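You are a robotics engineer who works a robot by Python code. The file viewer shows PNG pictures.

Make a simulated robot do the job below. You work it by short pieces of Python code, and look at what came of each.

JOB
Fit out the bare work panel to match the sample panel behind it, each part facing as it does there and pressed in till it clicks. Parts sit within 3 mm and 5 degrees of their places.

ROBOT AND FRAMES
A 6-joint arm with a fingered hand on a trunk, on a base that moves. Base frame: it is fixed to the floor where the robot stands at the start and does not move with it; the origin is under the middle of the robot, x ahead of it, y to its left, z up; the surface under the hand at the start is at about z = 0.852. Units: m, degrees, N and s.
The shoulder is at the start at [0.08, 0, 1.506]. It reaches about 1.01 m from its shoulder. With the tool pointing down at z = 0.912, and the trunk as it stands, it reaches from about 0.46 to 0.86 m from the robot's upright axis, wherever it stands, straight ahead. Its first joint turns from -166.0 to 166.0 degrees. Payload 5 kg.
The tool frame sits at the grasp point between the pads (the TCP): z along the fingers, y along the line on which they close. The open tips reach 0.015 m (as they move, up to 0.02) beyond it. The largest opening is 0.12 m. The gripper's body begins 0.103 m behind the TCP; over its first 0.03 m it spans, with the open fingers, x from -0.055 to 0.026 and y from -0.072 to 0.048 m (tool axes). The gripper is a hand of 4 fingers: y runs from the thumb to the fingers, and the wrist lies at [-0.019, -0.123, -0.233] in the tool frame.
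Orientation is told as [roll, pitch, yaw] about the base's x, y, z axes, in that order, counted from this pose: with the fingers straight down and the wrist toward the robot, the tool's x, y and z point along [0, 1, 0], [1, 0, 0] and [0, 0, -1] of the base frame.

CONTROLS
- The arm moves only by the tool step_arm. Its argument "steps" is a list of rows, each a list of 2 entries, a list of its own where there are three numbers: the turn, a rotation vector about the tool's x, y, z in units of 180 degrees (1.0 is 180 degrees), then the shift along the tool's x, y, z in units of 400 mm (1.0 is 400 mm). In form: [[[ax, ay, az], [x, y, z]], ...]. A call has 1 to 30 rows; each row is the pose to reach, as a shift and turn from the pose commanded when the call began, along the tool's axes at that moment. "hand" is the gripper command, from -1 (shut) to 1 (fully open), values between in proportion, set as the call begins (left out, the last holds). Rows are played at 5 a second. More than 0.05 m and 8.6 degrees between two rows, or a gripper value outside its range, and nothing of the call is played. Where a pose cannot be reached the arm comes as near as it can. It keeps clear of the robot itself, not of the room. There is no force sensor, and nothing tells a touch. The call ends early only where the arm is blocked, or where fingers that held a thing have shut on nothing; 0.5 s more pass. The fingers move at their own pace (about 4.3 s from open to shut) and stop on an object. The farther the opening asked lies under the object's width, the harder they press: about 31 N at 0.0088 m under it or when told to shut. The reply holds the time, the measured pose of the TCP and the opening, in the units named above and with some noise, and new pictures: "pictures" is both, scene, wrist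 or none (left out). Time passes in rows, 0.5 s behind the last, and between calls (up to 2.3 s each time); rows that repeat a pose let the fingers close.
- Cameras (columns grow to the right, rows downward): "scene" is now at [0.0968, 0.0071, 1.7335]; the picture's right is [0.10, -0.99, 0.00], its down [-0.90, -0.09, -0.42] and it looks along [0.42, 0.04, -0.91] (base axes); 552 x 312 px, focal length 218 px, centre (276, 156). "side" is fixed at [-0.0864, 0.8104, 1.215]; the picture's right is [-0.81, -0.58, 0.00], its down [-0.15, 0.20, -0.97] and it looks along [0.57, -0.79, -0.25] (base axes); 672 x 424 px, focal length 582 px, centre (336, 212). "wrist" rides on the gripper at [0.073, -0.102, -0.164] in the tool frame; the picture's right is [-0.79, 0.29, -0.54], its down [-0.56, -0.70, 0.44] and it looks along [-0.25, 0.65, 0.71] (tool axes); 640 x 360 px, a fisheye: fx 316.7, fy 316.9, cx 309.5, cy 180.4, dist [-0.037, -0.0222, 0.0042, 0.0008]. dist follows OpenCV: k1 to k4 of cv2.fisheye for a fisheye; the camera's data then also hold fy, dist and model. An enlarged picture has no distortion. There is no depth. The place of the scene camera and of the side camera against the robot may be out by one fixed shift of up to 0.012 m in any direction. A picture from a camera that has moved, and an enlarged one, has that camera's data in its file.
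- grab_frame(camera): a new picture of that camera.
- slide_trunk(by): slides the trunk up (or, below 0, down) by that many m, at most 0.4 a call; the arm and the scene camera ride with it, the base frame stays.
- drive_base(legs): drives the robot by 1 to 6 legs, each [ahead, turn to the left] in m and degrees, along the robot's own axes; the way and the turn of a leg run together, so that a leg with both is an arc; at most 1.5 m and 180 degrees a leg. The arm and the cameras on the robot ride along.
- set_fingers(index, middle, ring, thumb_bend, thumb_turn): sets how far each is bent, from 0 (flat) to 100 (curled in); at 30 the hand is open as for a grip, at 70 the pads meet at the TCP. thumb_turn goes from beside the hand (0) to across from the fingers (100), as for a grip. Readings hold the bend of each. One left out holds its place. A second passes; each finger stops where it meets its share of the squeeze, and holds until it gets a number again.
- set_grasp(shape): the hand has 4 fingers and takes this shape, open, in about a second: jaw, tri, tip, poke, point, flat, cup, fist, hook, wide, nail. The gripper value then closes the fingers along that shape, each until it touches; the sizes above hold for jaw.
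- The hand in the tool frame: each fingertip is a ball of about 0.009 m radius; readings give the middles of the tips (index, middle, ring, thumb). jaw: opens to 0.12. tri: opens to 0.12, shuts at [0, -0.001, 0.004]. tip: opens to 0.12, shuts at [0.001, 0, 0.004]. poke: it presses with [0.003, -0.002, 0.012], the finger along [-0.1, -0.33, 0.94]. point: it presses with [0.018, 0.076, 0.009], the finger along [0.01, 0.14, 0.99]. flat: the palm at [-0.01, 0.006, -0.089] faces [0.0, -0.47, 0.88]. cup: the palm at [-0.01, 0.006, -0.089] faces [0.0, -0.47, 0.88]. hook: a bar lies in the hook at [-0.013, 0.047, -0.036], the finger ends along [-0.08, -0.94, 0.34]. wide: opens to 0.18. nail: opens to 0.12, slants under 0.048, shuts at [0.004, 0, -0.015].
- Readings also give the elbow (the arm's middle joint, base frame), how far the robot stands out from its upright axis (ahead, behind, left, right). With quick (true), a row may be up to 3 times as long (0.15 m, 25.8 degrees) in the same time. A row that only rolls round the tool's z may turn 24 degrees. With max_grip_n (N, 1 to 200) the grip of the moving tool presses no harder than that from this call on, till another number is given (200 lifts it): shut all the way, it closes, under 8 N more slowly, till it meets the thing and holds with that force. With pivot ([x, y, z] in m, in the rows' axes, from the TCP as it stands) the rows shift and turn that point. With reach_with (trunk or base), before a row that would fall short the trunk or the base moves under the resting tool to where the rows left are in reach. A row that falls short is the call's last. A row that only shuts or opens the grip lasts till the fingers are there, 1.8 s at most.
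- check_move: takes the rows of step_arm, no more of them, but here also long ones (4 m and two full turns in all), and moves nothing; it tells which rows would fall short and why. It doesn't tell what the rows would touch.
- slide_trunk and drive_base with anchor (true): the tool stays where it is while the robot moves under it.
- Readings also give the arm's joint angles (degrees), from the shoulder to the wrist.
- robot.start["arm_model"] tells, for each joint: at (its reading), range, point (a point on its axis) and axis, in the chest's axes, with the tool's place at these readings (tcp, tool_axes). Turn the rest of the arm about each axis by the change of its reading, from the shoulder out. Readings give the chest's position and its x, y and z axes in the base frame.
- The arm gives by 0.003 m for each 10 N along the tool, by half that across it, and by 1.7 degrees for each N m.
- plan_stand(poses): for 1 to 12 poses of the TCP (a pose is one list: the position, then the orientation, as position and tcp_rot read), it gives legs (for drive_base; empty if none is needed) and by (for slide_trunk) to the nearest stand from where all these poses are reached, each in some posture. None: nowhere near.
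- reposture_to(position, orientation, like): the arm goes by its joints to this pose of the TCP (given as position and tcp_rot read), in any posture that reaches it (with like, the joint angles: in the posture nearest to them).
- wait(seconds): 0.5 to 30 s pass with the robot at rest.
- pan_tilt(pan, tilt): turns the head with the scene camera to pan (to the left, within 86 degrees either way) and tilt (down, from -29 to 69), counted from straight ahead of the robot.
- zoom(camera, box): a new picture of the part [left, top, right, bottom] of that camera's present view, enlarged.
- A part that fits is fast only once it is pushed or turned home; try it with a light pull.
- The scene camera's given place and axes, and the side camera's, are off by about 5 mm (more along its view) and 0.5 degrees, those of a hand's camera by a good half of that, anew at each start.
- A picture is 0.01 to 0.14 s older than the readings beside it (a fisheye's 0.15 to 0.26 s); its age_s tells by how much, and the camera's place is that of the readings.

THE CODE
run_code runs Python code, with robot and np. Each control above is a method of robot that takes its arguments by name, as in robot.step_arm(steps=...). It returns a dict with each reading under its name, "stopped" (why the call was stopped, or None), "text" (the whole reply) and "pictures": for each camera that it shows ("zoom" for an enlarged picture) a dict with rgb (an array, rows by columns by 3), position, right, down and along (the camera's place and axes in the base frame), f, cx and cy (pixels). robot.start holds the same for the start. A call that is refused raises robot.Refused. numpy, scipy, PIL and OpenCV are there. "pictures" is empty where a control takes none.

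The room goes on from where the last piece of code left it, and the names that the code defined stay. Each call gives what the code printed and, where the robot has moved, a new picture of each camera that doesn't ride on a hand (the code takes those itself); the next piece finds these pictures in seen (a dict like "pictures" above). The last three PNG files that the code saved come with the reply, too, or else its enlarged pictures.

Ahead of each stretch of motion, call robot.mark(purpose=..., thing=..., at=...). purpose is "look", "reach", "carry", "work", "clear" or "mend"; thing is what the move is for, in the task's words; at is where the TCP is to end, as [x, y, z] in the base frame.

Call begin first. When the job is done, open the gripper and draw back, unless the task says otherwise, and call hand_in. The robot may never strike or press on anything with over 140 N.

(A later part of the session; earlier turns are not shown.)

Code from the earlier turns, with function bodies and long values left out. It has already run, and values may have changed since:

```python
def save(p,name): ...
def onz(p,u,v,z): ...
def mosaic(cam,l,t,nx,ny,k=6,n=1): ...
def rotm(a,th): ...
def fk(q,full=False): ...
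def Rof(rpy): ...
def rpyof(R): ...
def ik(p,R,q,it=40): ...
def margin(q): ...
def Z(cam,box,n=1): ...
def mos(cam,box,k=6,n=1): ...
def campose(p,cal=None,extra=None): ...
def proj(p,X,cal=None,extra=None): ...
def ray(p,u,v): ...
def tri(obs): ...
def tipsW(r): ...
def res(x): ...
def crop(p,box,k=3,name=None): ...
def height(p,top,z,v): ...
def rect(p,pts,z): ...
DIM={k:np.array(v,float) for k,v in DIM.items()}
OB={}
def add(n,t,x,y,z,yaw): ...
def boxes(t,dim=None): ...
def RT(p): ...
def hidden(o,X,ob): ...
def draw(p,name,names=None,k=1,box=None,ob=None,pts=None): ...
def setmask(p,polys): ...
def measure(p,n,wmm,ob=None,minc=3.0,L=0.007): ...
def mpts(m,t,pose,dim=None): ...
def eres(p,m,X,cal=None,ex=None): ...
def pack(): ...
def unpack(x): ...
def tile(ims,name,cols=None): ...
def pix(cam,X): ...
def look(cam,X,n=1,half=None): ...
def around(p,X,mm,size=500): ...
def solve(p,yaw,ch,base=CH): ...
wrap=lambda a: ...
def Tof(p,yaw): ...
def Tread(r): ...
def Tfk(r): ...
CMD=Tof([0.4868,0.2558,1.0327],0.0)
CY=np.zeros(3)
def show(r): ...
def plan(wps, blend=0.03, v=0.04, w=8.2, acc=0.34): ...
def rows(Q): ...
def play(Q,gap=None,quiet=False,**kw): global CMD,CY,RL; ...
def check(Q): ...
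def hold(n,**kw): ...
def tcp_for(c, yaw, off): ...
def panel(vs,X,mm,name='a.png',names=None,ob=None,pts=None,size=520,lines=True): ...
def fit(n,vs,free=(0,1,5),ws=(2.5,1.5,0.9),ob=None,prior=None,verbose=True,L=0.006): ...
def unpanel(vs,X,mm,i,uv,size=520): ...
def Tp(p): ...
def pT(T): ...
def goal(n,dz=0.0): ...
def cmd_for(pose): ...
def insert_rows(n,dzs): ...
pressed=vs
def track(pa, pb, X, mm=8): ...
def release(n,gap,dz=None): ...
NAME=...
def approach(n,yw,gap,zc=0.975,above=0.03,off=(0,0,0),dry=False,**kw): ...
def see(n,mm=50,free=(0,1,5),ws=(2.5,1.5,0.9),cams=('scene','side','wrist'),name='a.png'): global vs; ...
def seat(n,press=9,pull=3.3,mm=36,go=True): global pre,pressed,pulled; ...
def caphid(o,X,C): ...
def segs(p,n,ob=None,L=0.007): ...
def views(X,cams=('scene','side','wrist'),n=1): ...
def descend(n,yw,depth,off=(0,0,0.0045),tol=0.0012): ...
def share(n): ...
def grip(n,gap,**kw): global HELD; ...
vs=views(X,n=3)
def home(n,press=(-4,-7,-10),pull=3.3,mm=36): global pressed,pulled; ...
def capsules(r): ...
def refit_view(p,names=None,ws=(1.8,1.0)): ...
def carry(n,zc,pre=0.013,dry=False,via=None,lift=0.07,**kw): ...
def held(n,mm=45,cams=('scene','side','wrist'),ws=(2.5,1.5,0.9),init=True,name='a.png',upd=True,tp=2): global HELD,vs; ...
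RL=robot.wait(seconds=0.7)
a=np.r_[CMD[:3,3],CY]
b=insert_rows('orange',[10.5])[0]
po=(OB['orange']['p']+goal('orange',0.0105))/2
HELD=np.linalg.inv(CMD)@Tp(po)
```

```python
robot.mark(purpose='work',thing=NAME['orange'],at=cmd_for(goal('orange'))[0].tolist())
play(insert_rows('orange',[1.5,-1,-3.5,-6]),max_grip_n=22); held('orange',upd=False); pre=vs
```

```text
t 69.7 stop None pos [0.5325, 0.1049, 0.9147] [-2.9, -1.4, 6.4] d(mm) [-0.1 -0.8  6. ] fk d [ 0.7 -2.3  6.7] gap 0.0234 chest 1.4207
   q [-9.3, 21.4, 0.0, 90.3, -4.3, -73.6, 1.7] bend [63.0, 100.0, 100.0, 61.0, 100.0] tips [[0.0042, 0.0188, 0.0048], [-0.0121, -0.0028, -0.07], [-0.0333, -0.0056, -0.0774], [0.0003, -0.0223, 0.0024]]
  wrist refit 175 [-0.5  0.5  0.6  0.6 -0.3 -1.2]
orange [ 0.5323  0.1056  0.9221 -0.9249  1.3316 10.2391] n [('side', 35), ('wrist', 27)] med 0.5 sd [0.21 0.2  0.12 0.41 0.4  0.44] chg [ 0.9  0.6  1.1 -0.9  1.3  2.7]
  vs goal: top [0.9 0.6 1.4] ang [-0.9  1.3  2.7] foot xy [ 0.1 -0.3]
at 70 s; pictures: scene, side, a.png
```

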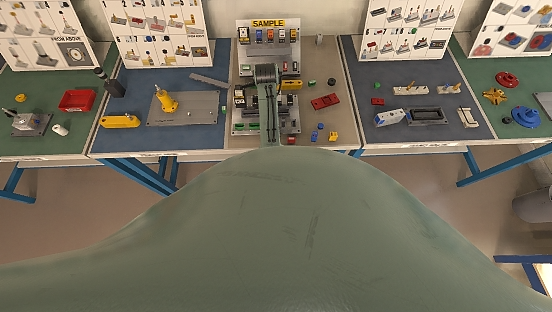

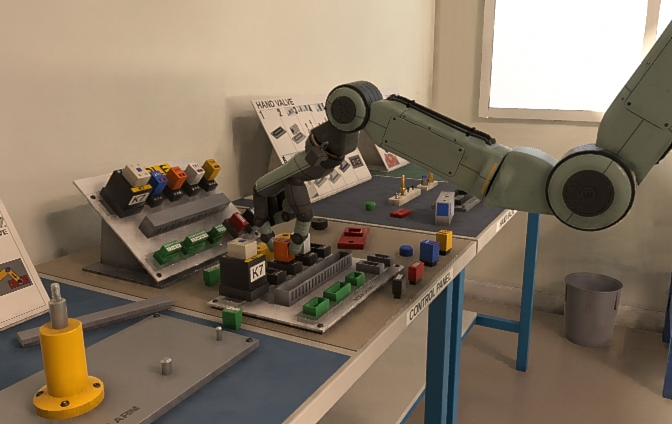

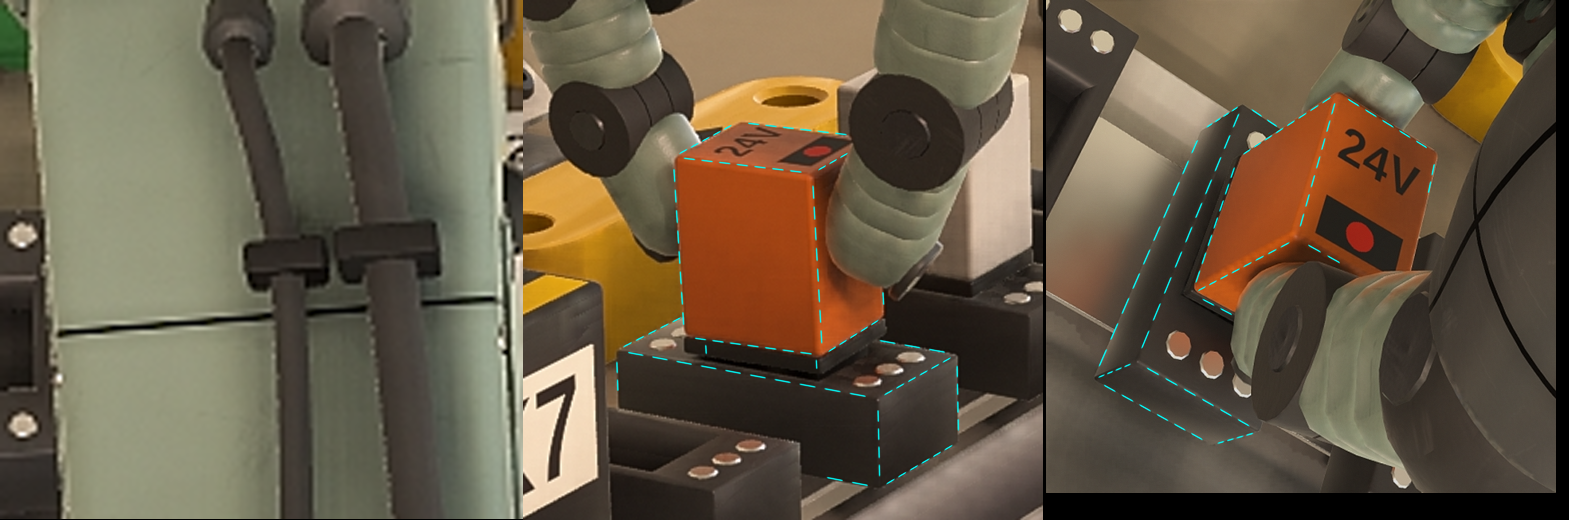

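```python
def home(n,press=(-4,-7,-10),pull=3.3,mm=36,g1=None,g2=None):
    global pressed,pulled
    X=goal(n)[:3]-[0,0,DIM[OB[n]['t']][2]*0.0006]
    robot.mark(purpose='work',thing=NAME[n],at=cmd_for(goal(n))[0].tolist())
    play(insert_rows(n,press),**({'max_grip_n':g1} if g1 else {})); OB[n]['p']=goal(n); held(n,init=False,upd=False); pressed=vs
    if OB[n]['p'][2]-goal(n)[2]>0.0009 or max(abs(OB[n]['p'][3:5]))>3.5: print('NOT HOME'); return False
    return tug(n,pull,mm,g2,press[-1]/2)
def tug(n,pull=3.3,mm=36,g2=None,first=-5):
    global pulled
    X=goal(n)[:3]-[0,0,DIM[OB[n]['t']][2]*0.0006]
    play(insert_rows(n,[first,0.5,pull]),**({'max_grip_n':g2} if g2 else {})); held(n,init=False,upd=False); pulled=vs
    tile(panel([pre[1],pressed[1],pulled[1]],X,mm,name=None,lines=False),'b.png')
    d=DIM[OB[n]['t']]/1000
    for nm,pt in (('top back',[d[0]/2-0.001,d[1]/2,-0.002,1]),('top left',[-d[0]/2+0.002,d[1]/2,-0.002,1]),('low left',[-d[0]/2,d[1]/2,-d[2]+0.001,1]),('top mid',[0,0,0,1])):
        XL=(Tp(goal(n))@pt)[:3]; print('  ',nm,'press',np.array(track(pre[1],pressed[1],XL,3)),'pull',np.array(track(pressed[1],pulled[1],XL,3)))
    return True
home('orange',press=(-9,-11.5),pull=2.5,g2=10)
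```

```text
t 70.4 stop None pos [0.5326, 0.1056, 0.9145] [-2.9, -1.5, 6.4] d(mm) [ 0.  -0.1 11.3] fk d [-1.8 -2.5 10.7] gap 0.0235 chest 1.4214
   q [-9.3, 21.3, 0.0, 89.9, -4.3, -73.0, 1.8] bend [63.0, 100.0, 100.0, 61.0, 100.0] tips [[0.0042, 0.0188, 0.0048], [-0.0121, -0.0028, -0.07], [-0.0332, -0.0049, -0.078], [0.0003, -0.0223, 0.0024]]
  wrist refit 172 [ 0.1 -1.1  0.  -0.1 -0.2 -0.3]
orange [0.5315 0.105  0.9207 0.4787 0.2073 9.5586] n [('side', 34), ('wrist', 27)] med 0.41 sd [0.2  0.19 0.13 0.35 0.47 0.46] chg [ 0.2 -0.1  0.   0.5  0.2  2.1]
  vs goal: top [ 0.2 -0.1  0. ] ang [0.5 0.2 2.1] foot xy [-0.   0.3]
t 71.4 stop None pos [0.5328, 0.1054, 0.9151] [-2.9, -0.9, 6.7] d(mm) [ 0.2 -0.3 -2.1] fk d [-0.4 -0.8 -3. ] gap 0.0221 chest 1.4194
   q [-9.2, 21.5, 0.0, 90.5, -4.1, -74.3, 1.3] bend [62.0, 100.0, 100.0, 62.0, 100.0] tips [[0.0009, 0.0193, 0.0055], [-0.0121, -0.0028, -0.07], [-0.0332, -0.0049, -0.078], [0.0003, -0.0223, 0.0024]]
  wrist refit 175 [ 1.1  1.4  0.5  0.5 -0.4 -0.2]
orange [ 0.531   0.1051  0.9208  0.3332 -0.1027  8.107 ] n [('side', 34), ('wrist', 28)] med 0.64 sd [0.23 0.21 0.12 0.42 0.49 0.45] chg [-0.5  0.2  0.1 -0.1 -0.3 -1.5]
  vs goal: top [-0.3  0.1  0.2] ang [ 0.3 -0.1  0.6] foot xy [-0.3  0.4]
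   top back press [0.6  1.1  0.96] pull [ 0.4  -0.4   0.93]
   top left press [0.6  1.3  0.98] pull [-0.2   0.1   0.97]
   low left press [0.3  1.2  0.94] pull [-0.3   0.1   0.99]
   top mid press [0.7  1.2  0.98] pull [ 0.3  -0.1   0.93]
at 71 s; pictures: scene, side, a.png, b.png
```

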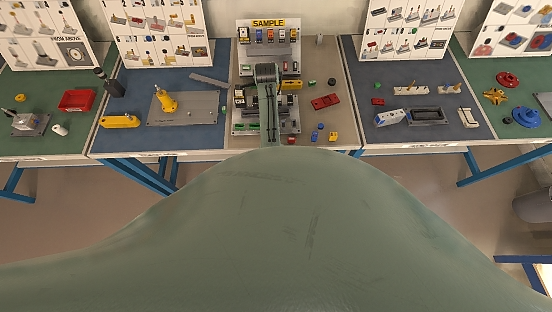

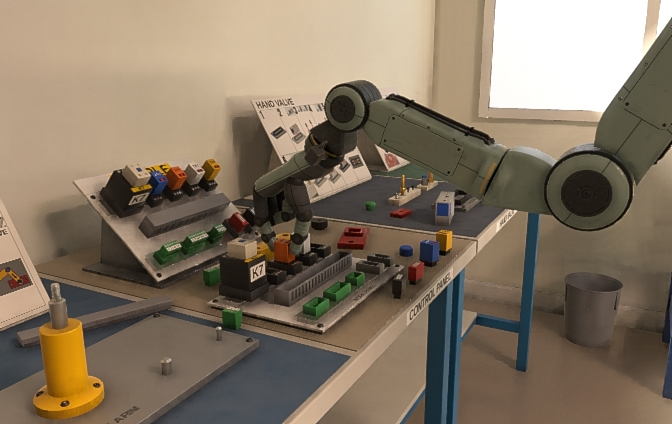

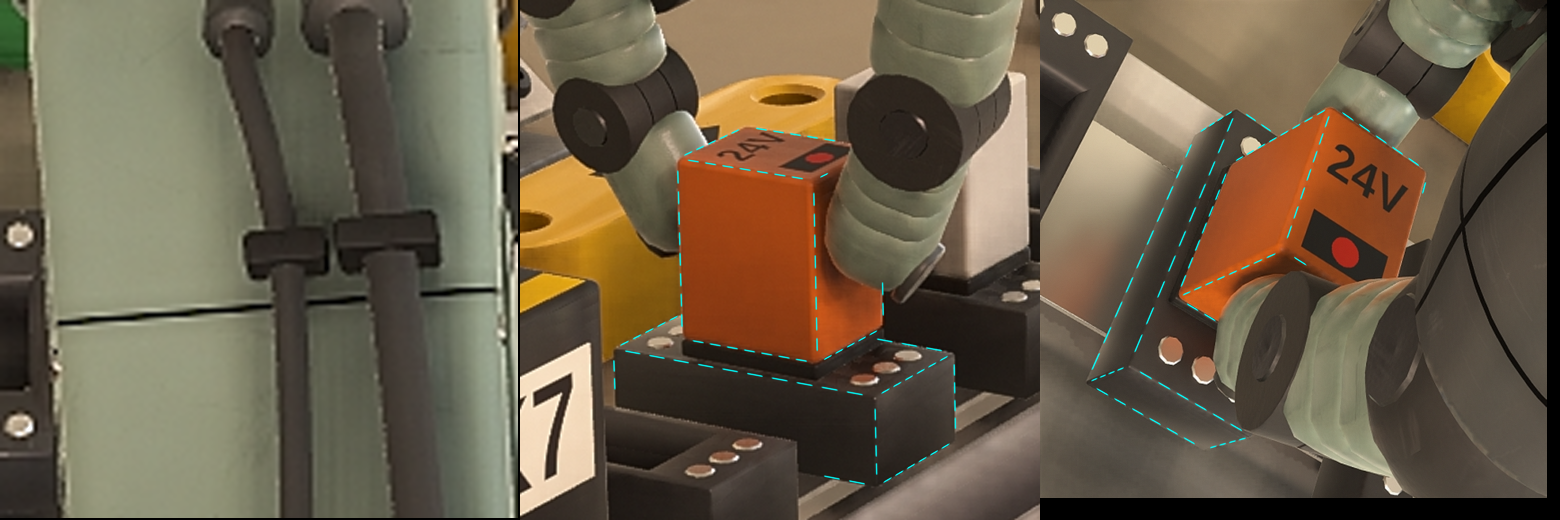

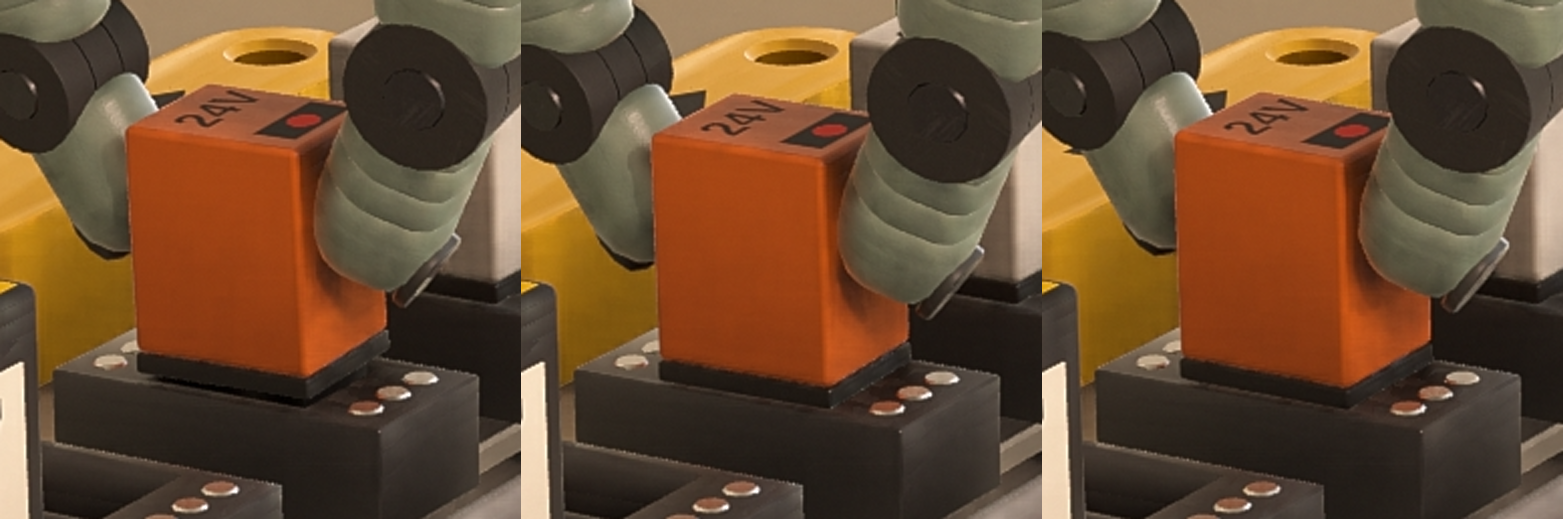

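```python
OB['orange']['p']=goal('orange')
def fetch(n,dyaw,gap,depth,ggap,zc,off=(0.0005,-0.001,0.0045),force=10,**kw):
    O=OB[n]['p'].copy()
    r=approach(n,O[5]+dyaw,gap,zc=zc,off=(off[0],off[1],0),**kw)
    if not isinstance(r,dict): return False
    see(n)
    if np.linalg.norm(OB[n]['p'][:2]-O[:2])>0.0012 or share(n)<0.5: print('MOVED?'); return False
    OB[n]['p']=O.copy()
    if not descend(n,O[5]+dyaw,depth,off=off): print('MOVED?'); return False
    grip(n,ggap,max_grip_n=force); return True
release('orange',0.042)
fetch('blue',0,0.044,0.010,0.014,0.955)
```

```text
check: 10 rows; every row is in reach
fingertips at the last pose, as now bent (base frame): [[0.399, -0.109, 0.92], [0.364, -0.116, 0.982], [0.356, -0.137, 0.991], [0.338, -0.102, 0.921]]
t 75.7 stop None pos [0.3692, -0.1062, 0.925] [0.2, 0.2, -6.5] d(mm) [-0.2 -1.1  0.3] fk d [-0.7 -0.5 -0.9] gap 0.0423 chest 1.4196
   q [18.0, 2.0, 0.0, 119.2, 7.0, -85.0, -9.8] bend [54.0, 93.0, 95.0, 56.0, 100.0] tips [[-0.0002, 0.0316, 0.0046], [-0.0115, -0.0034, -0.0561], [-0.0332, -0.0086, -0.0652], [-0.0004, -0.0315, 0.0045]]
blue [ 0.3684 -0.1043  0.8947  0.      0.     -6.2364] n [('side', 52), ('wrist', 42)] med 0.43 sd [0.09 0.13 0.41] chg [-0.   0.1  0.   0.   0.   0.4]
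  tips in part frame (mm) [[32.6, -2.1, 25.6], [-2.3, -13.4, 86.4], [-30.5, -2.0, 25.9]]
  inlier share 0.89 44
t 76.9 stop None pos [0.3695, -0.1064, 0.8888] [0.1, 0.2, -6.5] d(mm) [ 0.1 -1.3 -0.4] fk d [-0.3 -1.5  1.1] gap 0.0423 chest 1.4215
   q [18.0, 0.1, 0.0, 115.0, 7.1, -79.0, -10.6] bend [54.0, 93.0, 95.0, 56.0, 100.0] tips [[-0.0002, 0.0316, 0.0046], [-0.0115, -0.0034, -0.0561], [-0.0332, -0.0086, -0.0652], [-0.0004, -0.0315, 0.0045]]
blue [ 0.3682 -0.1041  0.8947  0.      0.     -4.9962] n [('side', 50), ('wrist', 32)] med 0.61 sd [0.12 0.19 0.46] chg [-0.2  0.3  0.   0.   0.   1.7]
  tips in part frame (mm) [[33.1, -3.2, -10.6], [-2.0, -13.7, 50.2], [-30.0, -1.7, -10.3]]
  inlier share 0.76 42
t 78.2 stop None pos [0.3694, -0.1063, 0.8886] [0.1, 0.2, -6.5] d(mm) [ 0.  -1.2 -0.6] fk d [ 0.3 -1.6  1.3] gap 0.0242 chest 1.4215
   q [18.0, 0.1, 0.0, 115.0, 7.1, -78.9, -10.5] bend [62.0, 96.0, 98.0, 61.0, 100.0] tips [[0.0021, 0.02, 0.0053], [-0.0109, -0.0037, -0.062], [-0.0332, -0.0087, -0.0706], [-0.0002, -0.0207, 0.0026]]
blue [ 0.3695 -0.1051  0.8947  0.      0.     -3.4374] n [('side', 43), ('wrist', 23)] med 0.62 sd [0.16 0.19 0.67] chg [ 1.3 -1.   0.   0.   0.   1.6]
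  tips in part frame (mm) [[20.0, -0.2, -11.5], [-4.1, -12.0, 55.9], [-20.7, -0.3, -8.6]]
at 78 s; pictures: scene, side, a.png
```

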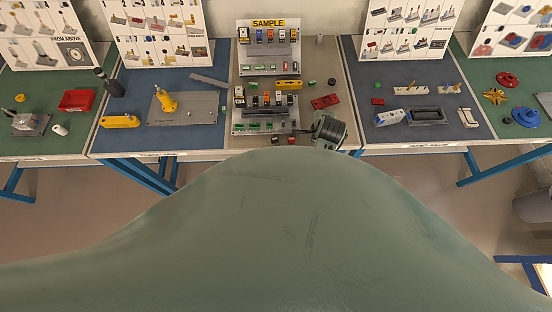

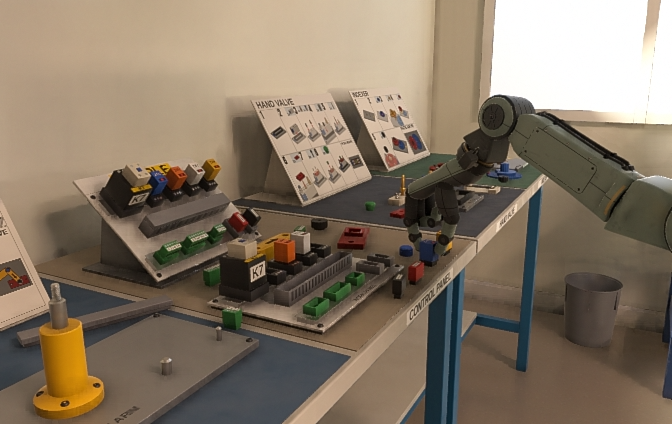

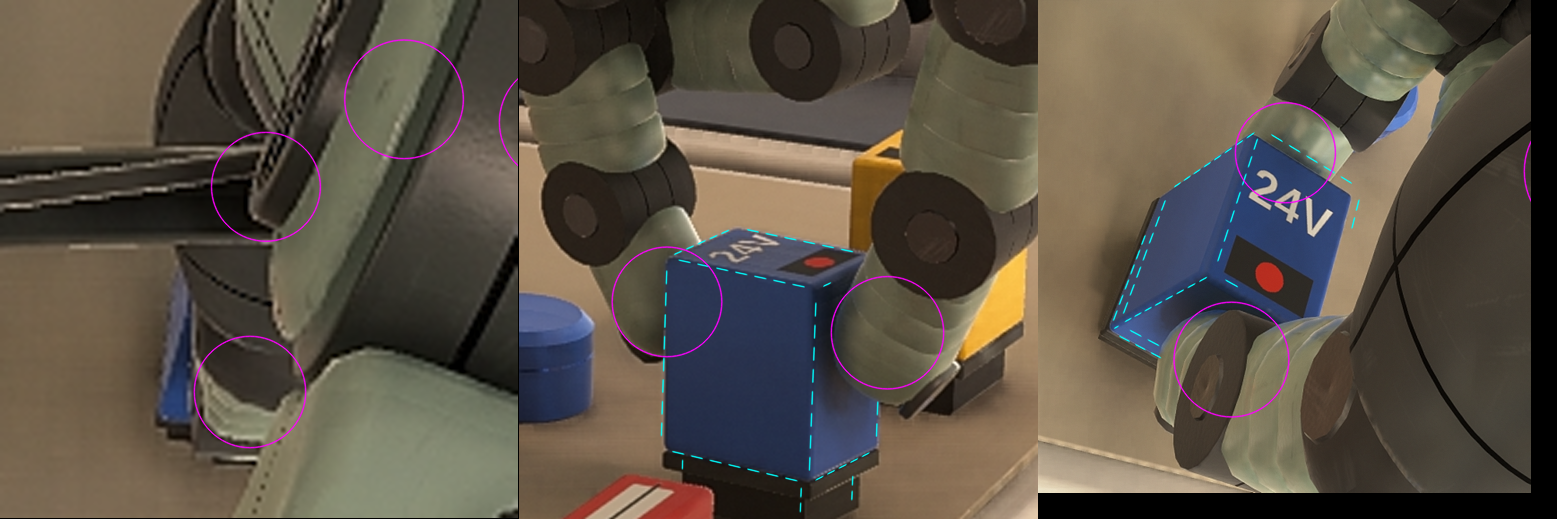

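```python
def relax(n,rel):
    global HELD
    OB[n]['p'][5]=CY[2]+rel; HELD=np.linalg.inv(CMD)@Tp(OB[n]['p'])
relax('blue',1.0)
if carry('blue',0.948,via=(0.455,0.143,0.9),pre=0.012): held('blue',tp=4)
```

```text
check: 13 rows; every row is in reach
fingertips at the last pose, as now bent (base frame): [[0.544, 0.158, 0.922], [0.521, 0.143, 0.989], [0.52, 0.12, 0.998], [0.503, 0.152, 0.924]]
t 81.2 stop None pos [0.5248, 0.1545, 0.927] [0.0, -0.1, 6.6] d(mm) [ 0.2 -0.1 -0.1] fk d [ 0.7 -0.4 -0. ] gap 0.0241 chest 1.4209
   q [-13.5, 22.6, 0.0, 90.9, -4.2, -76.6, 6.5] bend [62.0, 100.0, 100.0, 62.0, 100.0] tips [[0.0015, 0.0205, 0.0051], [-0.0108, -0.0031, -0.069], [-0.0329, -0.0055, -0.0781], [-0.0001, -0.022, 0.0034]]
  wrist refit 137 [ 0.5 -1.1 -0.7  0.8 -1.1 -0.9]
blue [ 0.5244  0.1576  0.9331 -0.5449  2.1983  6.1525] n [('side', 32), ('wrist', 36)] med 0.42 sd [0.2  0.14 0.12 0.33 0.29 0.4 ] chg [-0.3  2.9  0.5 -0.5  2.2 -1.3]
  vs goal: top [-0.3  2.9 12.5] ang [-0.5  2.2 -1.3] foot xy [-1.9  2.3]
at 81 s; pictures: scene, side, a.png
```

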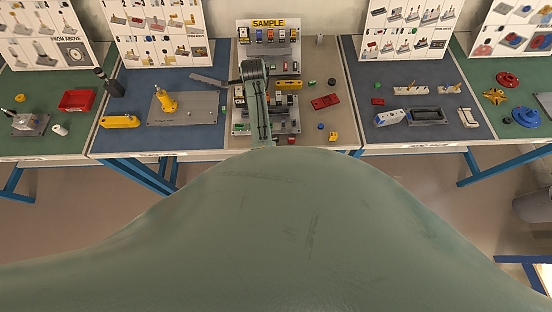

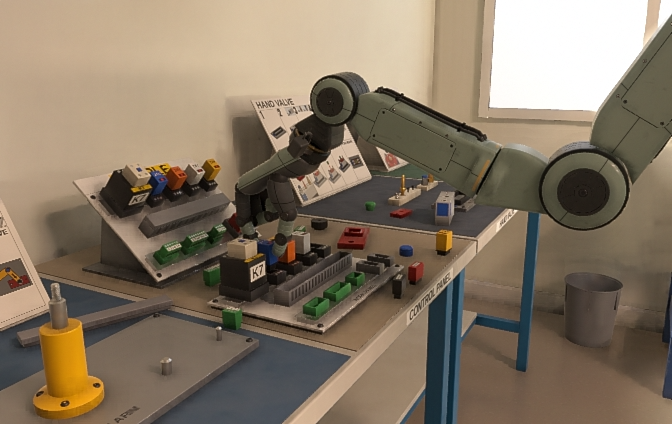

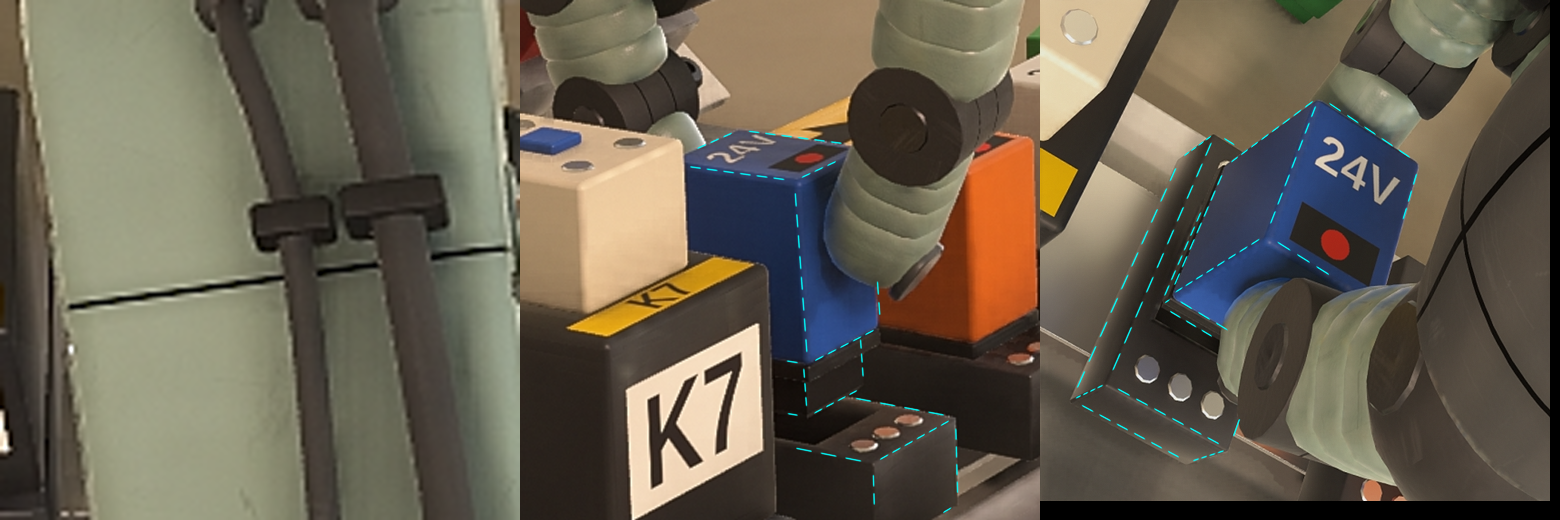

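```python
def enter(n,dzs=(11,10,8.5,5.5,2.5),**kw):
    global pre
    Q=insert_rows(n,dzs); a=np.r_[CMD[:3,3],CY]; Q[0]=a+(Q[0]-a)*0.7
    play(Q,**kw); held(n,upd=False); pre=vs
    d=OB[n]['p']-goal(n); return d
enter('blue')
```

```text
t 82.5 stop None pos [0.5246, 0.1517, 0.9193] [0.8, -2.5, 7.9] d(mm) [-0.5 -0.1  2.1] fk d [-0.1  0.3  4.5] gap 0.0241 chest 1.422
   q [-12.6, 20.8, 0.0, 91.5, -2.4, -72.9, 4.8] bend [62.0, 100.0, 100.0, 61.0, 100.0] tips [[0.0015, 0.0205, 0.0051], [-0.0108, -0.0031, -0.069], [-0.0329, -0.0055, -0.0781], [-0.0001, -0.022, 0.0034]]
  wrist refit 146 [ 0.   1.2 -0.8  0.5 -0.5 -0.5]
blue [0.5249 0.1535 0.9266 1.6314 1.0654 7.5698] n [('side', 30), ('wrist', 30)] med 0.56 sd [0.36 0.2  0.16 0.4  0.53 0.46] chg [ 0.2 -1.2  0.1  1.6  1.1  0.1]
  vs goal: top [ 0.2 -1.2  6. ] ang [1.6 1.1 0.1] foot xy [-0.8 -0.1]
at 82 s; pictures: scene, side, a.png
```

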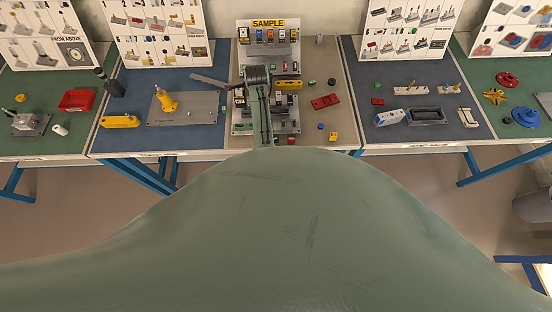

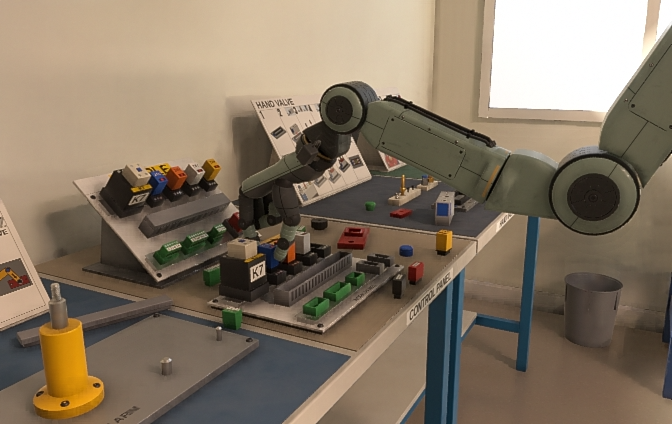

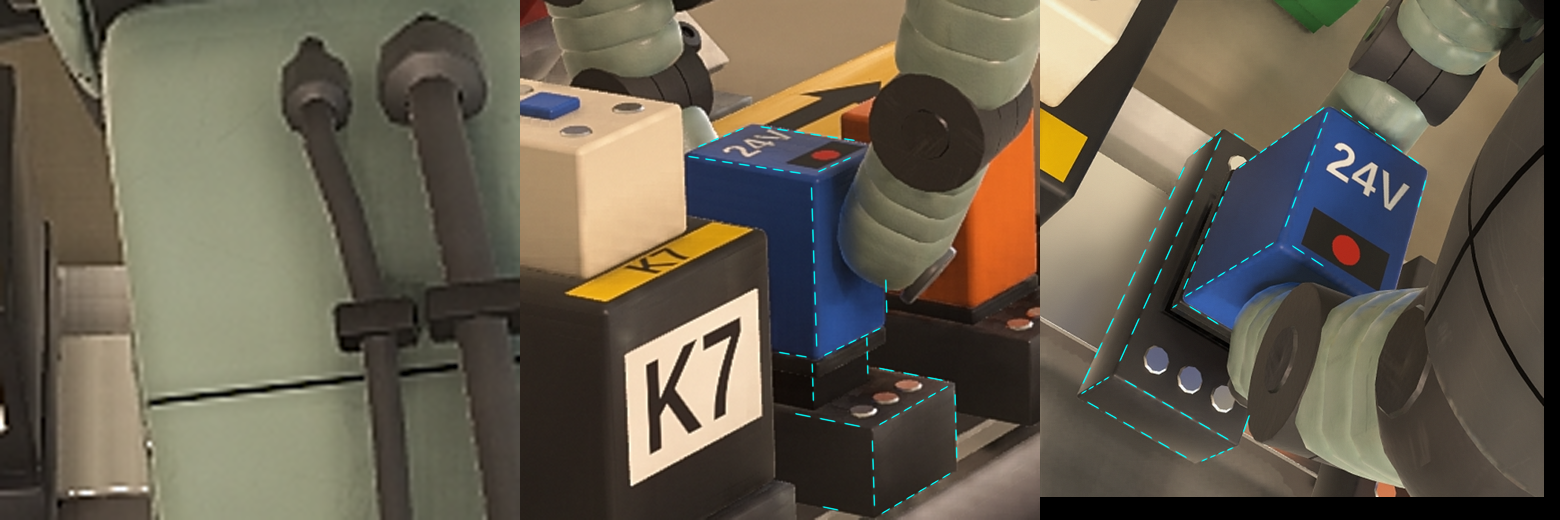

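```python
def nudge(n,dxyz):
    global HELD
    e,ey=cmd_for(goal(n)); HELD=np.linalg.inv(Tof(e+np.array(dxyz)/1000,ey))@Tp(goal(n))
nudge('blue',[0,0.8,0])
home('blue',press=(1.5,-1,-4,-7,-9.5,-11.5),pull=2.5,g1=21,g2=10)
```

```text
t 83.8 stop None pos [0.525, 0.1519, 0.9128] [0.9, -2.6, 7.8] d(mm) [-0.1 -0.7  9.6] fk d [-0.5 -0.8 10.1] gap 0.0241 chest 1.421
   q [-12.6, 20.6, 0.0, 90.3, -2.5, -71.4, 4.9] bend [63.0, 100.0, 100.0, 62.0, 100.0] tips [[0.0009, 0.0186, 0.0038], [-0.0102, -0.0032, -0.0696], [-0.0331, -0.0063, -0.0774], [-0.0009, -0.0214, 0.0029]]
  wrist refit 137 [ 0.3 -0.  -0.3  0.2 -0.1  1.6]
blue [0.5256 0.1548 0.9207 0.2082 2.8081 7.914 ] n [('side', 24), ('wrist', 27)] med 0.58 sd [0.23 0.23 0.16 0.46 0.44 0.5 ] chg [0.9 0.1 0.1 0.2 2.8 0.4]
  vs goal: top [0.9 0.1 0.1] ang [0.2 2.8 0.4] foot xy [-1.2  0. ]
t 84.6 stop None pos [0.525, 0.1522, 0.9144] [0.8, -2.1, 8.0] d(mm) [-0.1 -0.4 -2.8] fk d [ 1.3 -0.9 -0.9] gap 0.0225 chest 1.4207
   q [-12.6, 20.8, 0.0, 91.0, -2.5, -72.6, 4.8] bend [62.0, 100.0, 100.0, 62.0, 100.0] tips [[0.0012, 0.0197, 0.0053], [-0.0102, -0.0032, -0.0696], [-0.0331, -0.0063, -0.0774], [0.0, -0.0222, 0.003]]
  wrist refit 140 [ 0.1  0.3 -0.1 -0.2 -0.9  0.5]
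blue [0.5258 0.1547 0.9206 0.2462 3.2236 7.7224] n [('side', 25), ('wrist', 29)] med 0.52 sd [0.31 0.23 0.16 0.46 0.5  0.52] chg [ 0.2 -0.  -0.1  0.   0.4 -0.2]
  vs goal: top [ 1.1  0.1 -0. ] ang [0.2 3.2 0.2] foot xy [-1.4 -0. ]
   top back press [0.   0.8  0.99] pull [0. 0. 1.]
   top left press [-0.6   3.1   0.97] pull [-0.1  0.   1. ]
   low left press [ 0.   -4.6   0.76] pull [0.   0.   0.99]
   top mid press [-2.6   4.5   0.77] pull [-0.1   0.    0.99]
at 85 s; pictures: scene, side, a.png, b.png
```

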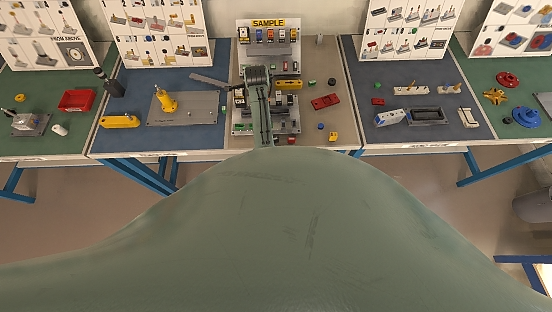

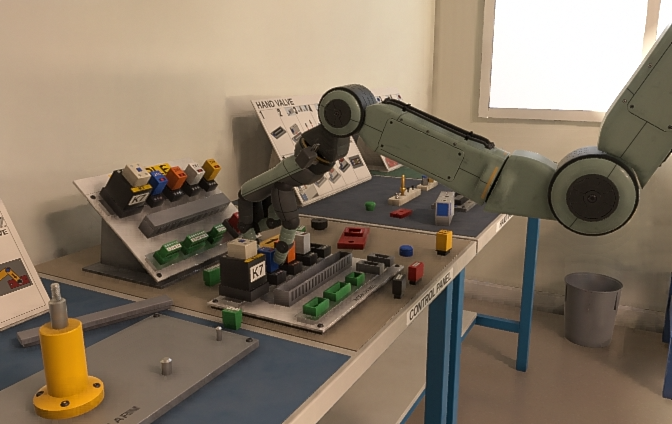

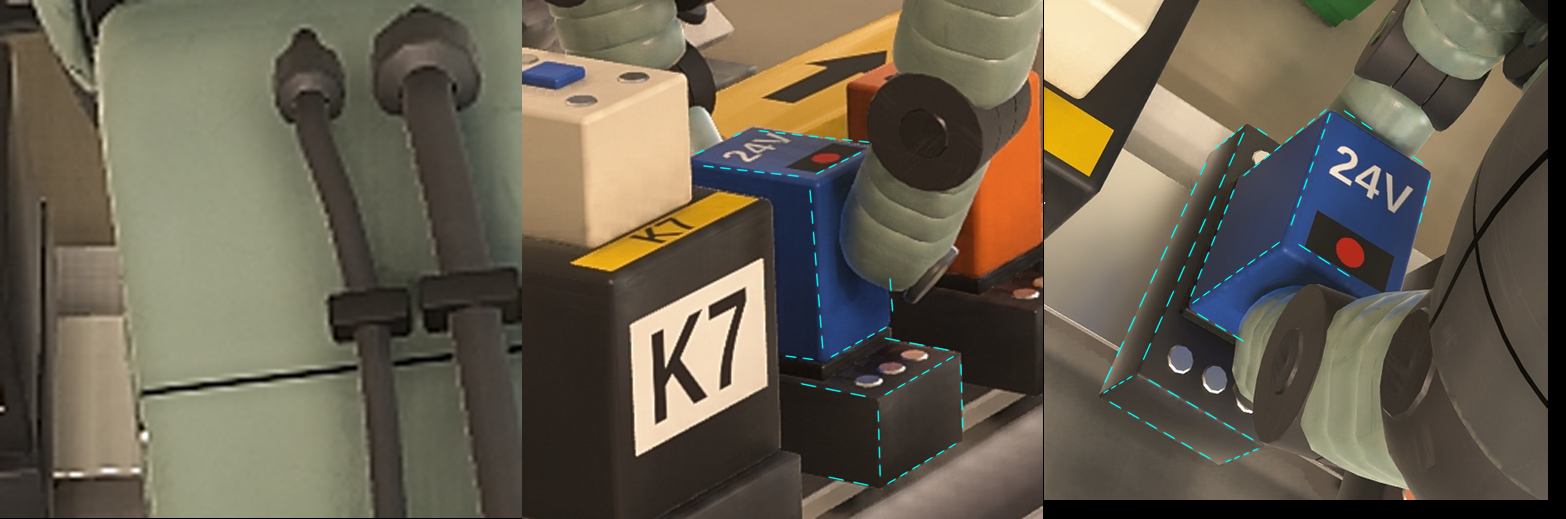

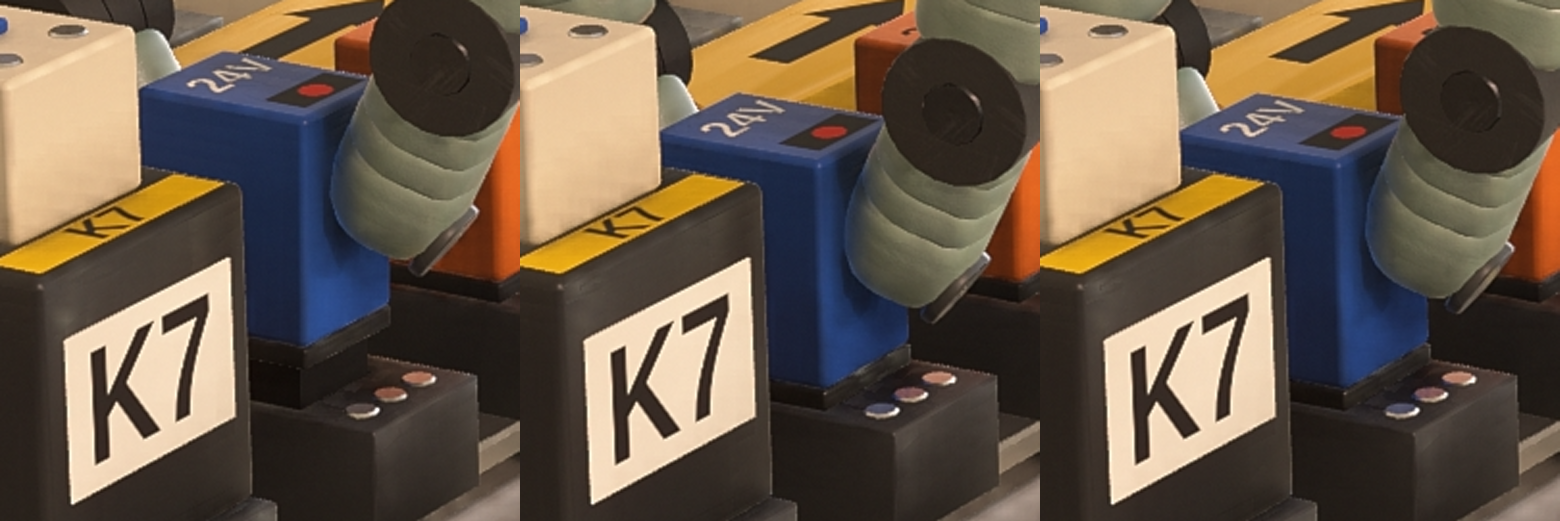

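```python
OB['blue']['p']=goal('blue')
release('blue',0.042)
def approach(n,yw,gap,zc=0.975,above=0.03,off=(0,0,0),dry=False,via=None,**kw):
    O=OB[n]['p']; g=tcp_for([O[0],O[1],O[2]+above],yw,off); p=CMD[:3,3].copy()
    wp=[([p[0],p[1],zc],[0,0,CY[2]])] if p[2]<zc-0.004 else []
    Q=plan(wp+(via or [])+[([g[0],g[1],max(zc-0.015,g[2]+0.015)],yw),(g,yw)],blend=0.025)
    c=check(Q)
    if dry or ('every row is in reach' not in c['text'] and not kw): return Q
    robot.mark(purpose='reach',thing=NAME[n],at=(g-[0,0,above+0.003]).tolist())
    return play(Q,gap=gap,**kw)
fetch('yellow',0,0.044,0.010,0.014,0.962,off=(0.0003,-0.0007,0.0045))
```

```text
check: 15 rows; every row is in reach
fingertips at the last pose, as now bent (base frame): [[0.376, -0.21, 0.92], [0.362, -0.177, 0.981], [0.341, -0.174, 0.991], [0.373, -0.149, 0.921]]
t 89.8 stop None pos [0.3765, -0.179, 0.9252] [-0.1, 0.0, -86.6] d(mm) [1.6 0.2 0.5] fk d [ 0.6 -1.8  0.4] gap 0.0432 chest 1.421
   q [7.4, 13.8, 0.0, 103.8, -37.9, -105.7, 64.6] bend [54.0, 93.0, 95.0, 56.0, 100.0] tips [[0.0002, 0.0307, 0.0053], [-0.0111, -0.0039, -0.0556], [-0.033, -0.0082, -0.0644], [0.0, -0.0319, 0.0042]]
yellow [  0.3752  -0.1784   0.8947   0.       0.     -86.7247] n [('scene', 48), ('side', 53), ('wrist', 20)] med 0.39 sd [0.06 0.07 0.29] chg [-0.   0.1  0.   0.   0.   0. ]
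  tips in part frame (mm) [[31.3, 1.6, 25.2], [-3.2, -9.7, 86.1], [-31.3, 1.2, 26.3]]
  inlier share 0.85 88
t 91.0 stop None pos [0.3754, -0.1789, 0.8902] [-0.1, 0.0, -86.5] d(mm) [0.5 0.3 1. ] fk d [ 0.1 -1.8  0.6] gap 0.0432 chest 1.421
   q [7.4, 12.2, 0.0, 99.8, -37.1, -101.3, 68.0] bend [54.0, 93.0, 95.0, 56.0, 100.0] tips [[0.0002, 0.0307, 0.0053], [-0.0111, -0.0039, -0.0556], [-0.033, -0.0082, -0.0644], [0.0, -0.0319, 0.0042]]
yellow [  0.3752  -0.1786   0.8947   0.       0.     -86.9407] n [('scene', 37), ('side', 41), ('wrist', 23)] med 0.38 sd [0.06 0.08 0.26] chg [ 0.  -0.1  0.   0.   0.  -0.2]
  tips in part frame (mm) [[31.0, 0.6, -9.8], [-3.5, -10.8, 51.1], [-31.6, -0.1, -8.7]]
  inlier share 0.93 67
t 92.3 stop None pos [0.3755, -0.179, 0.8904] [-0.1, 0.0, -86.5] d(mm) [0.6 0.2 1.2] fk d [ 0.2 -1.9  1.2] gap 0.0266 chest 1.421
   q [7.4, 12.2, 0.0, 99.9, -37.1, -101.3, 68.0] bend [62.0, 97.0, 99.0, 61.0, 100.0] tips [[0.0013, 0.0203, 0.0034], [-0.0107, -0.0038, -0.0622], [-0.0327, -0.0078, -0.0713], [-0.0001, -0.0209, 0.0027]]
yellow [  0.3766  -0.1812   0.8947   0.       0.     -85.1754] n [('scene', 27), ('side', 39), ('wrist', 28)] med 1.03 sd [0.1  0.14 0.57] chg [ 1.4 -2.7  0.   0.   0.   1.8]
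  tips in part frame (mm) [[18.0, -0.1, -7.7], [-6.4, -11.4, 57.9], [-23.2, -0.5, -7.0]]
at 92 s; pictures: scene, side, a.png
```

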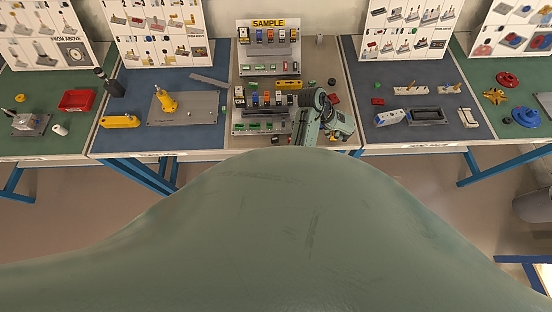

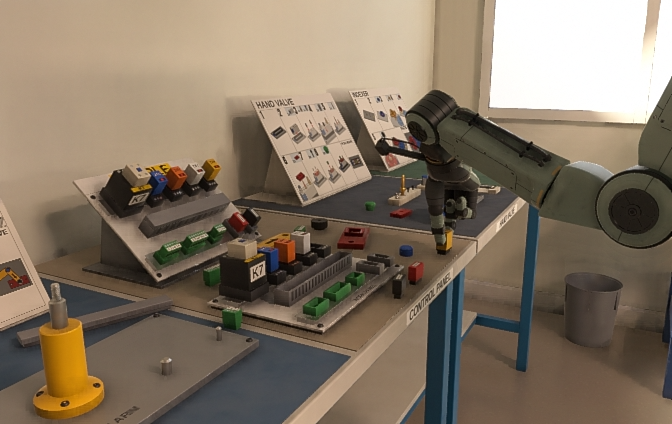

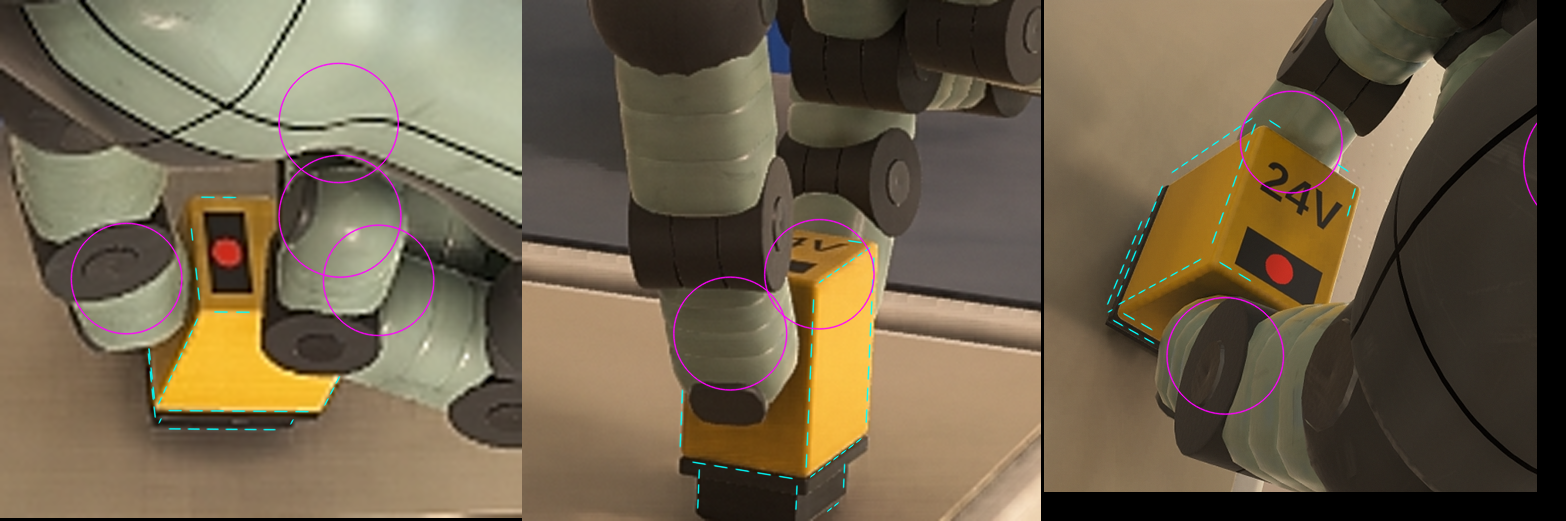

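```python
def carry(n,zc,pre=0.013,dry=False,via=None,lift=0.07,**kw):
    e,ey=cmd_for(goal(n,pre)); p=CMD[:3,3].copy()
    wp=[([p[0],p[1],min(zc,p[2]+lift)],CY)]+([([via[0],via[1],zc],CY+via[2]*(ey-CY))] if via else [])+[([e[0],e[1],zc],ey),(e+[0,0,0.001],ey)]
    Q=plan(wp,blend=0.025); Q=np.r_[Q,[np.r_[e,ey]]]
    c=check(Q)
    if dry or ('every row is in reach' not in c['text'] and not kw): return None
    robot.mark(purpose='carry',thing=NAME[n],at=(e-[0,0,pre]).tolist())
    return play(Q,**kw)
fit('yellow',vs,free=range(6),prior=[0.005,0.005,0.001,2,2,5]); relax('yellow',0.3)
if carry('yellow',0.948,pre=0.012): held('yellow',tp=3)
```

```text
yellow [  0.3761  -0.1811   0.8955   0.0198  -0.0802 -85.7541] n [('scene', 29), ('side', 39), ('wrist', 24)] med 0.48 sd [0.13 0.17 0.11 0.25 0.34 0.29] chg [-0.5  0.2  0.8  0.  -0.1 -0.6]
check: 16 rows; every row is in reach
fingertips at the last pose, as now bent (base frame): [[0.562, 0.007, 0.922], [0.54, -0.008, 0.99], [0.538, -0.03, 0.999], [0.521, 0.001, 0.924]]
t 95.9 stop None pos [0.5427, 0.0029, 0.9265] [0.1, 0.0, 7.2] d(mm) [ 0.  -1.6  0.2] fk d [ 0.2 -1.6  0.6] gap 0.0267 chest 1.421
   q [3.4, 23.4, 0.0, 89.6, 6.6, -76.6, -9.9] bend [62.0, 100.0, 100.0, 61.0, 100.0] tips [[0.0013, 0.0203, 0.0034], [-0.0106, -0.0025, -0.0692], [-0.0328, -0.0055, -0.0779], [-0.0001, -0.0209, 0.0027]]
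  wrist refit 116 [ 0.5 -0.3  2.1 -0.5  0.   0.4]
yellow [0.5435 0.0037 0.9326 1.5427 2.1047 5.8921] n [('side', 38), ('wrist', 34)] med 0.53 sd [0.24 0.18 0.13 0.32 0.4  0.59] chg [-1.  -2.1 -0.1  1.5  2.1 -1.6]
  vs goal: top [-1.  -2.1 11.9] ang [ 1.5  2.1 -1.6] foot xy [-2.7 -1.1]
at 96 s; pictures: scene, side, a.png
```

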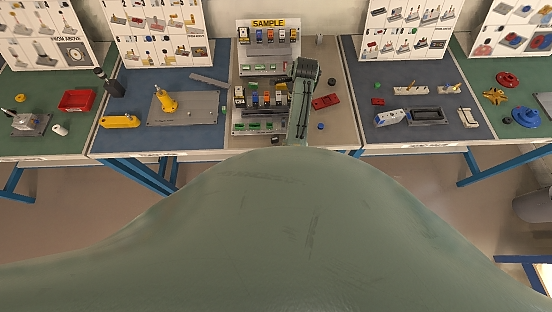

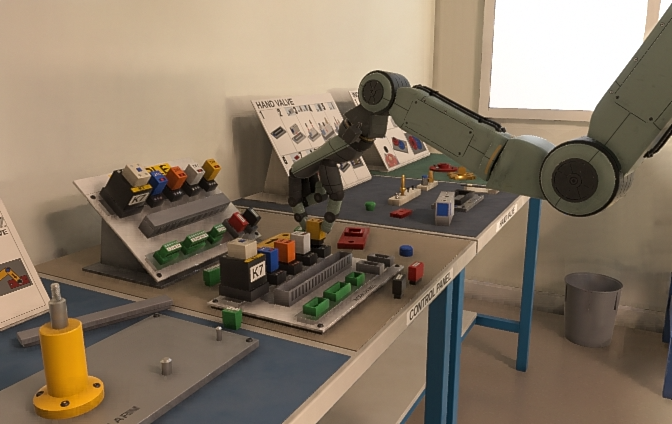

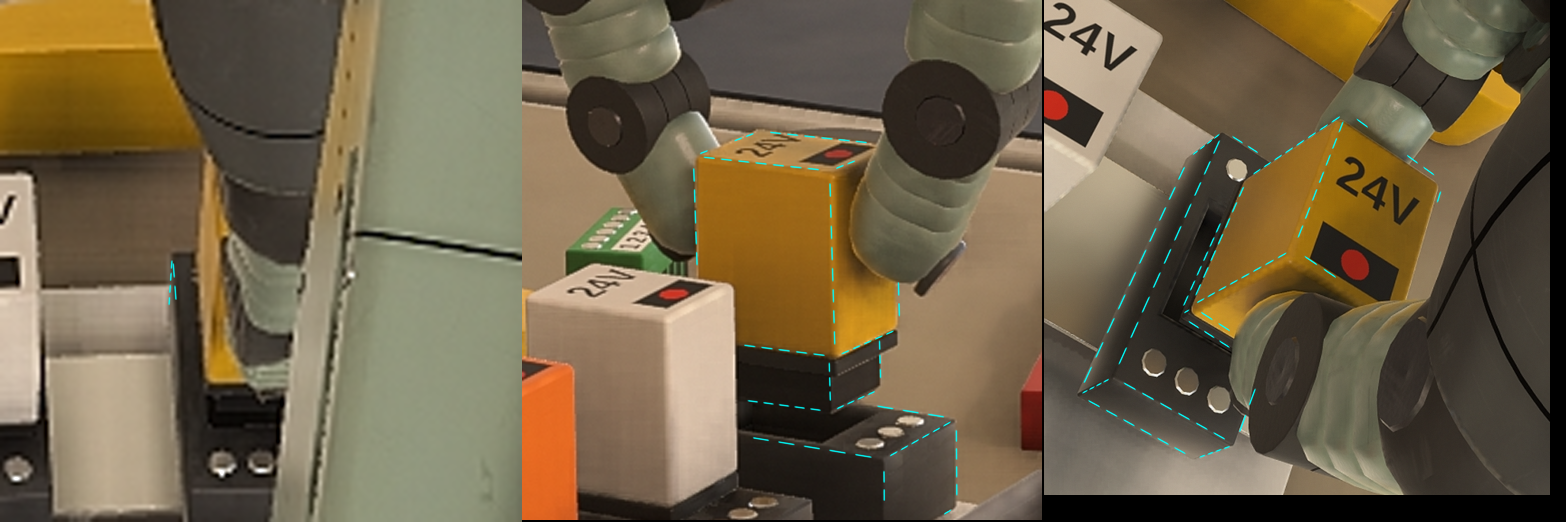

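```python
d=enter('yellow')
```

```text
t 97.2 stop None pos [0.5438, 0.0062, 0.9207] [-1.7, -2.1, 9.0] d(mm) [-0.1 -0.3  3.9] fk d [-0.1 -0.4  2.8] gap 0.0266 chest 1.4203
   q [3.0, 21.9, 0.0, 90.0, 6.5, -73.3, -12.2] bend [62.0, 100.0, 100.0, 61.0, 100.0] tips [[0.0013, 0.0203, 0.0034], [-0.0106, -0.0025, -0.0692], [-0.0328, -0.0055, -0.0779], [-0.0001, -0.0209, 0.0027]]
  wrist refit 115 [ 0.1 -0.3  0.8  0.2 -0.1 -0.8]
yellow [ 0.5435  0.0064  0.9266 -0.7879 -0.8138 10.0252] n [('side', 31), ('wrist', 28)] med 0.46 sd [0.23 0.16 0.12 0.32 0.45 0.49] chg [-0.9  0.6  0.1 -0.8 -0.8  2.5]
  vs goal: top [-0.9  0.6  6. ] ang [-0.8 -0.8  2.5] foot xy [-0.2  0.1]
at 97 s; pictures: scene, side, a.png
```

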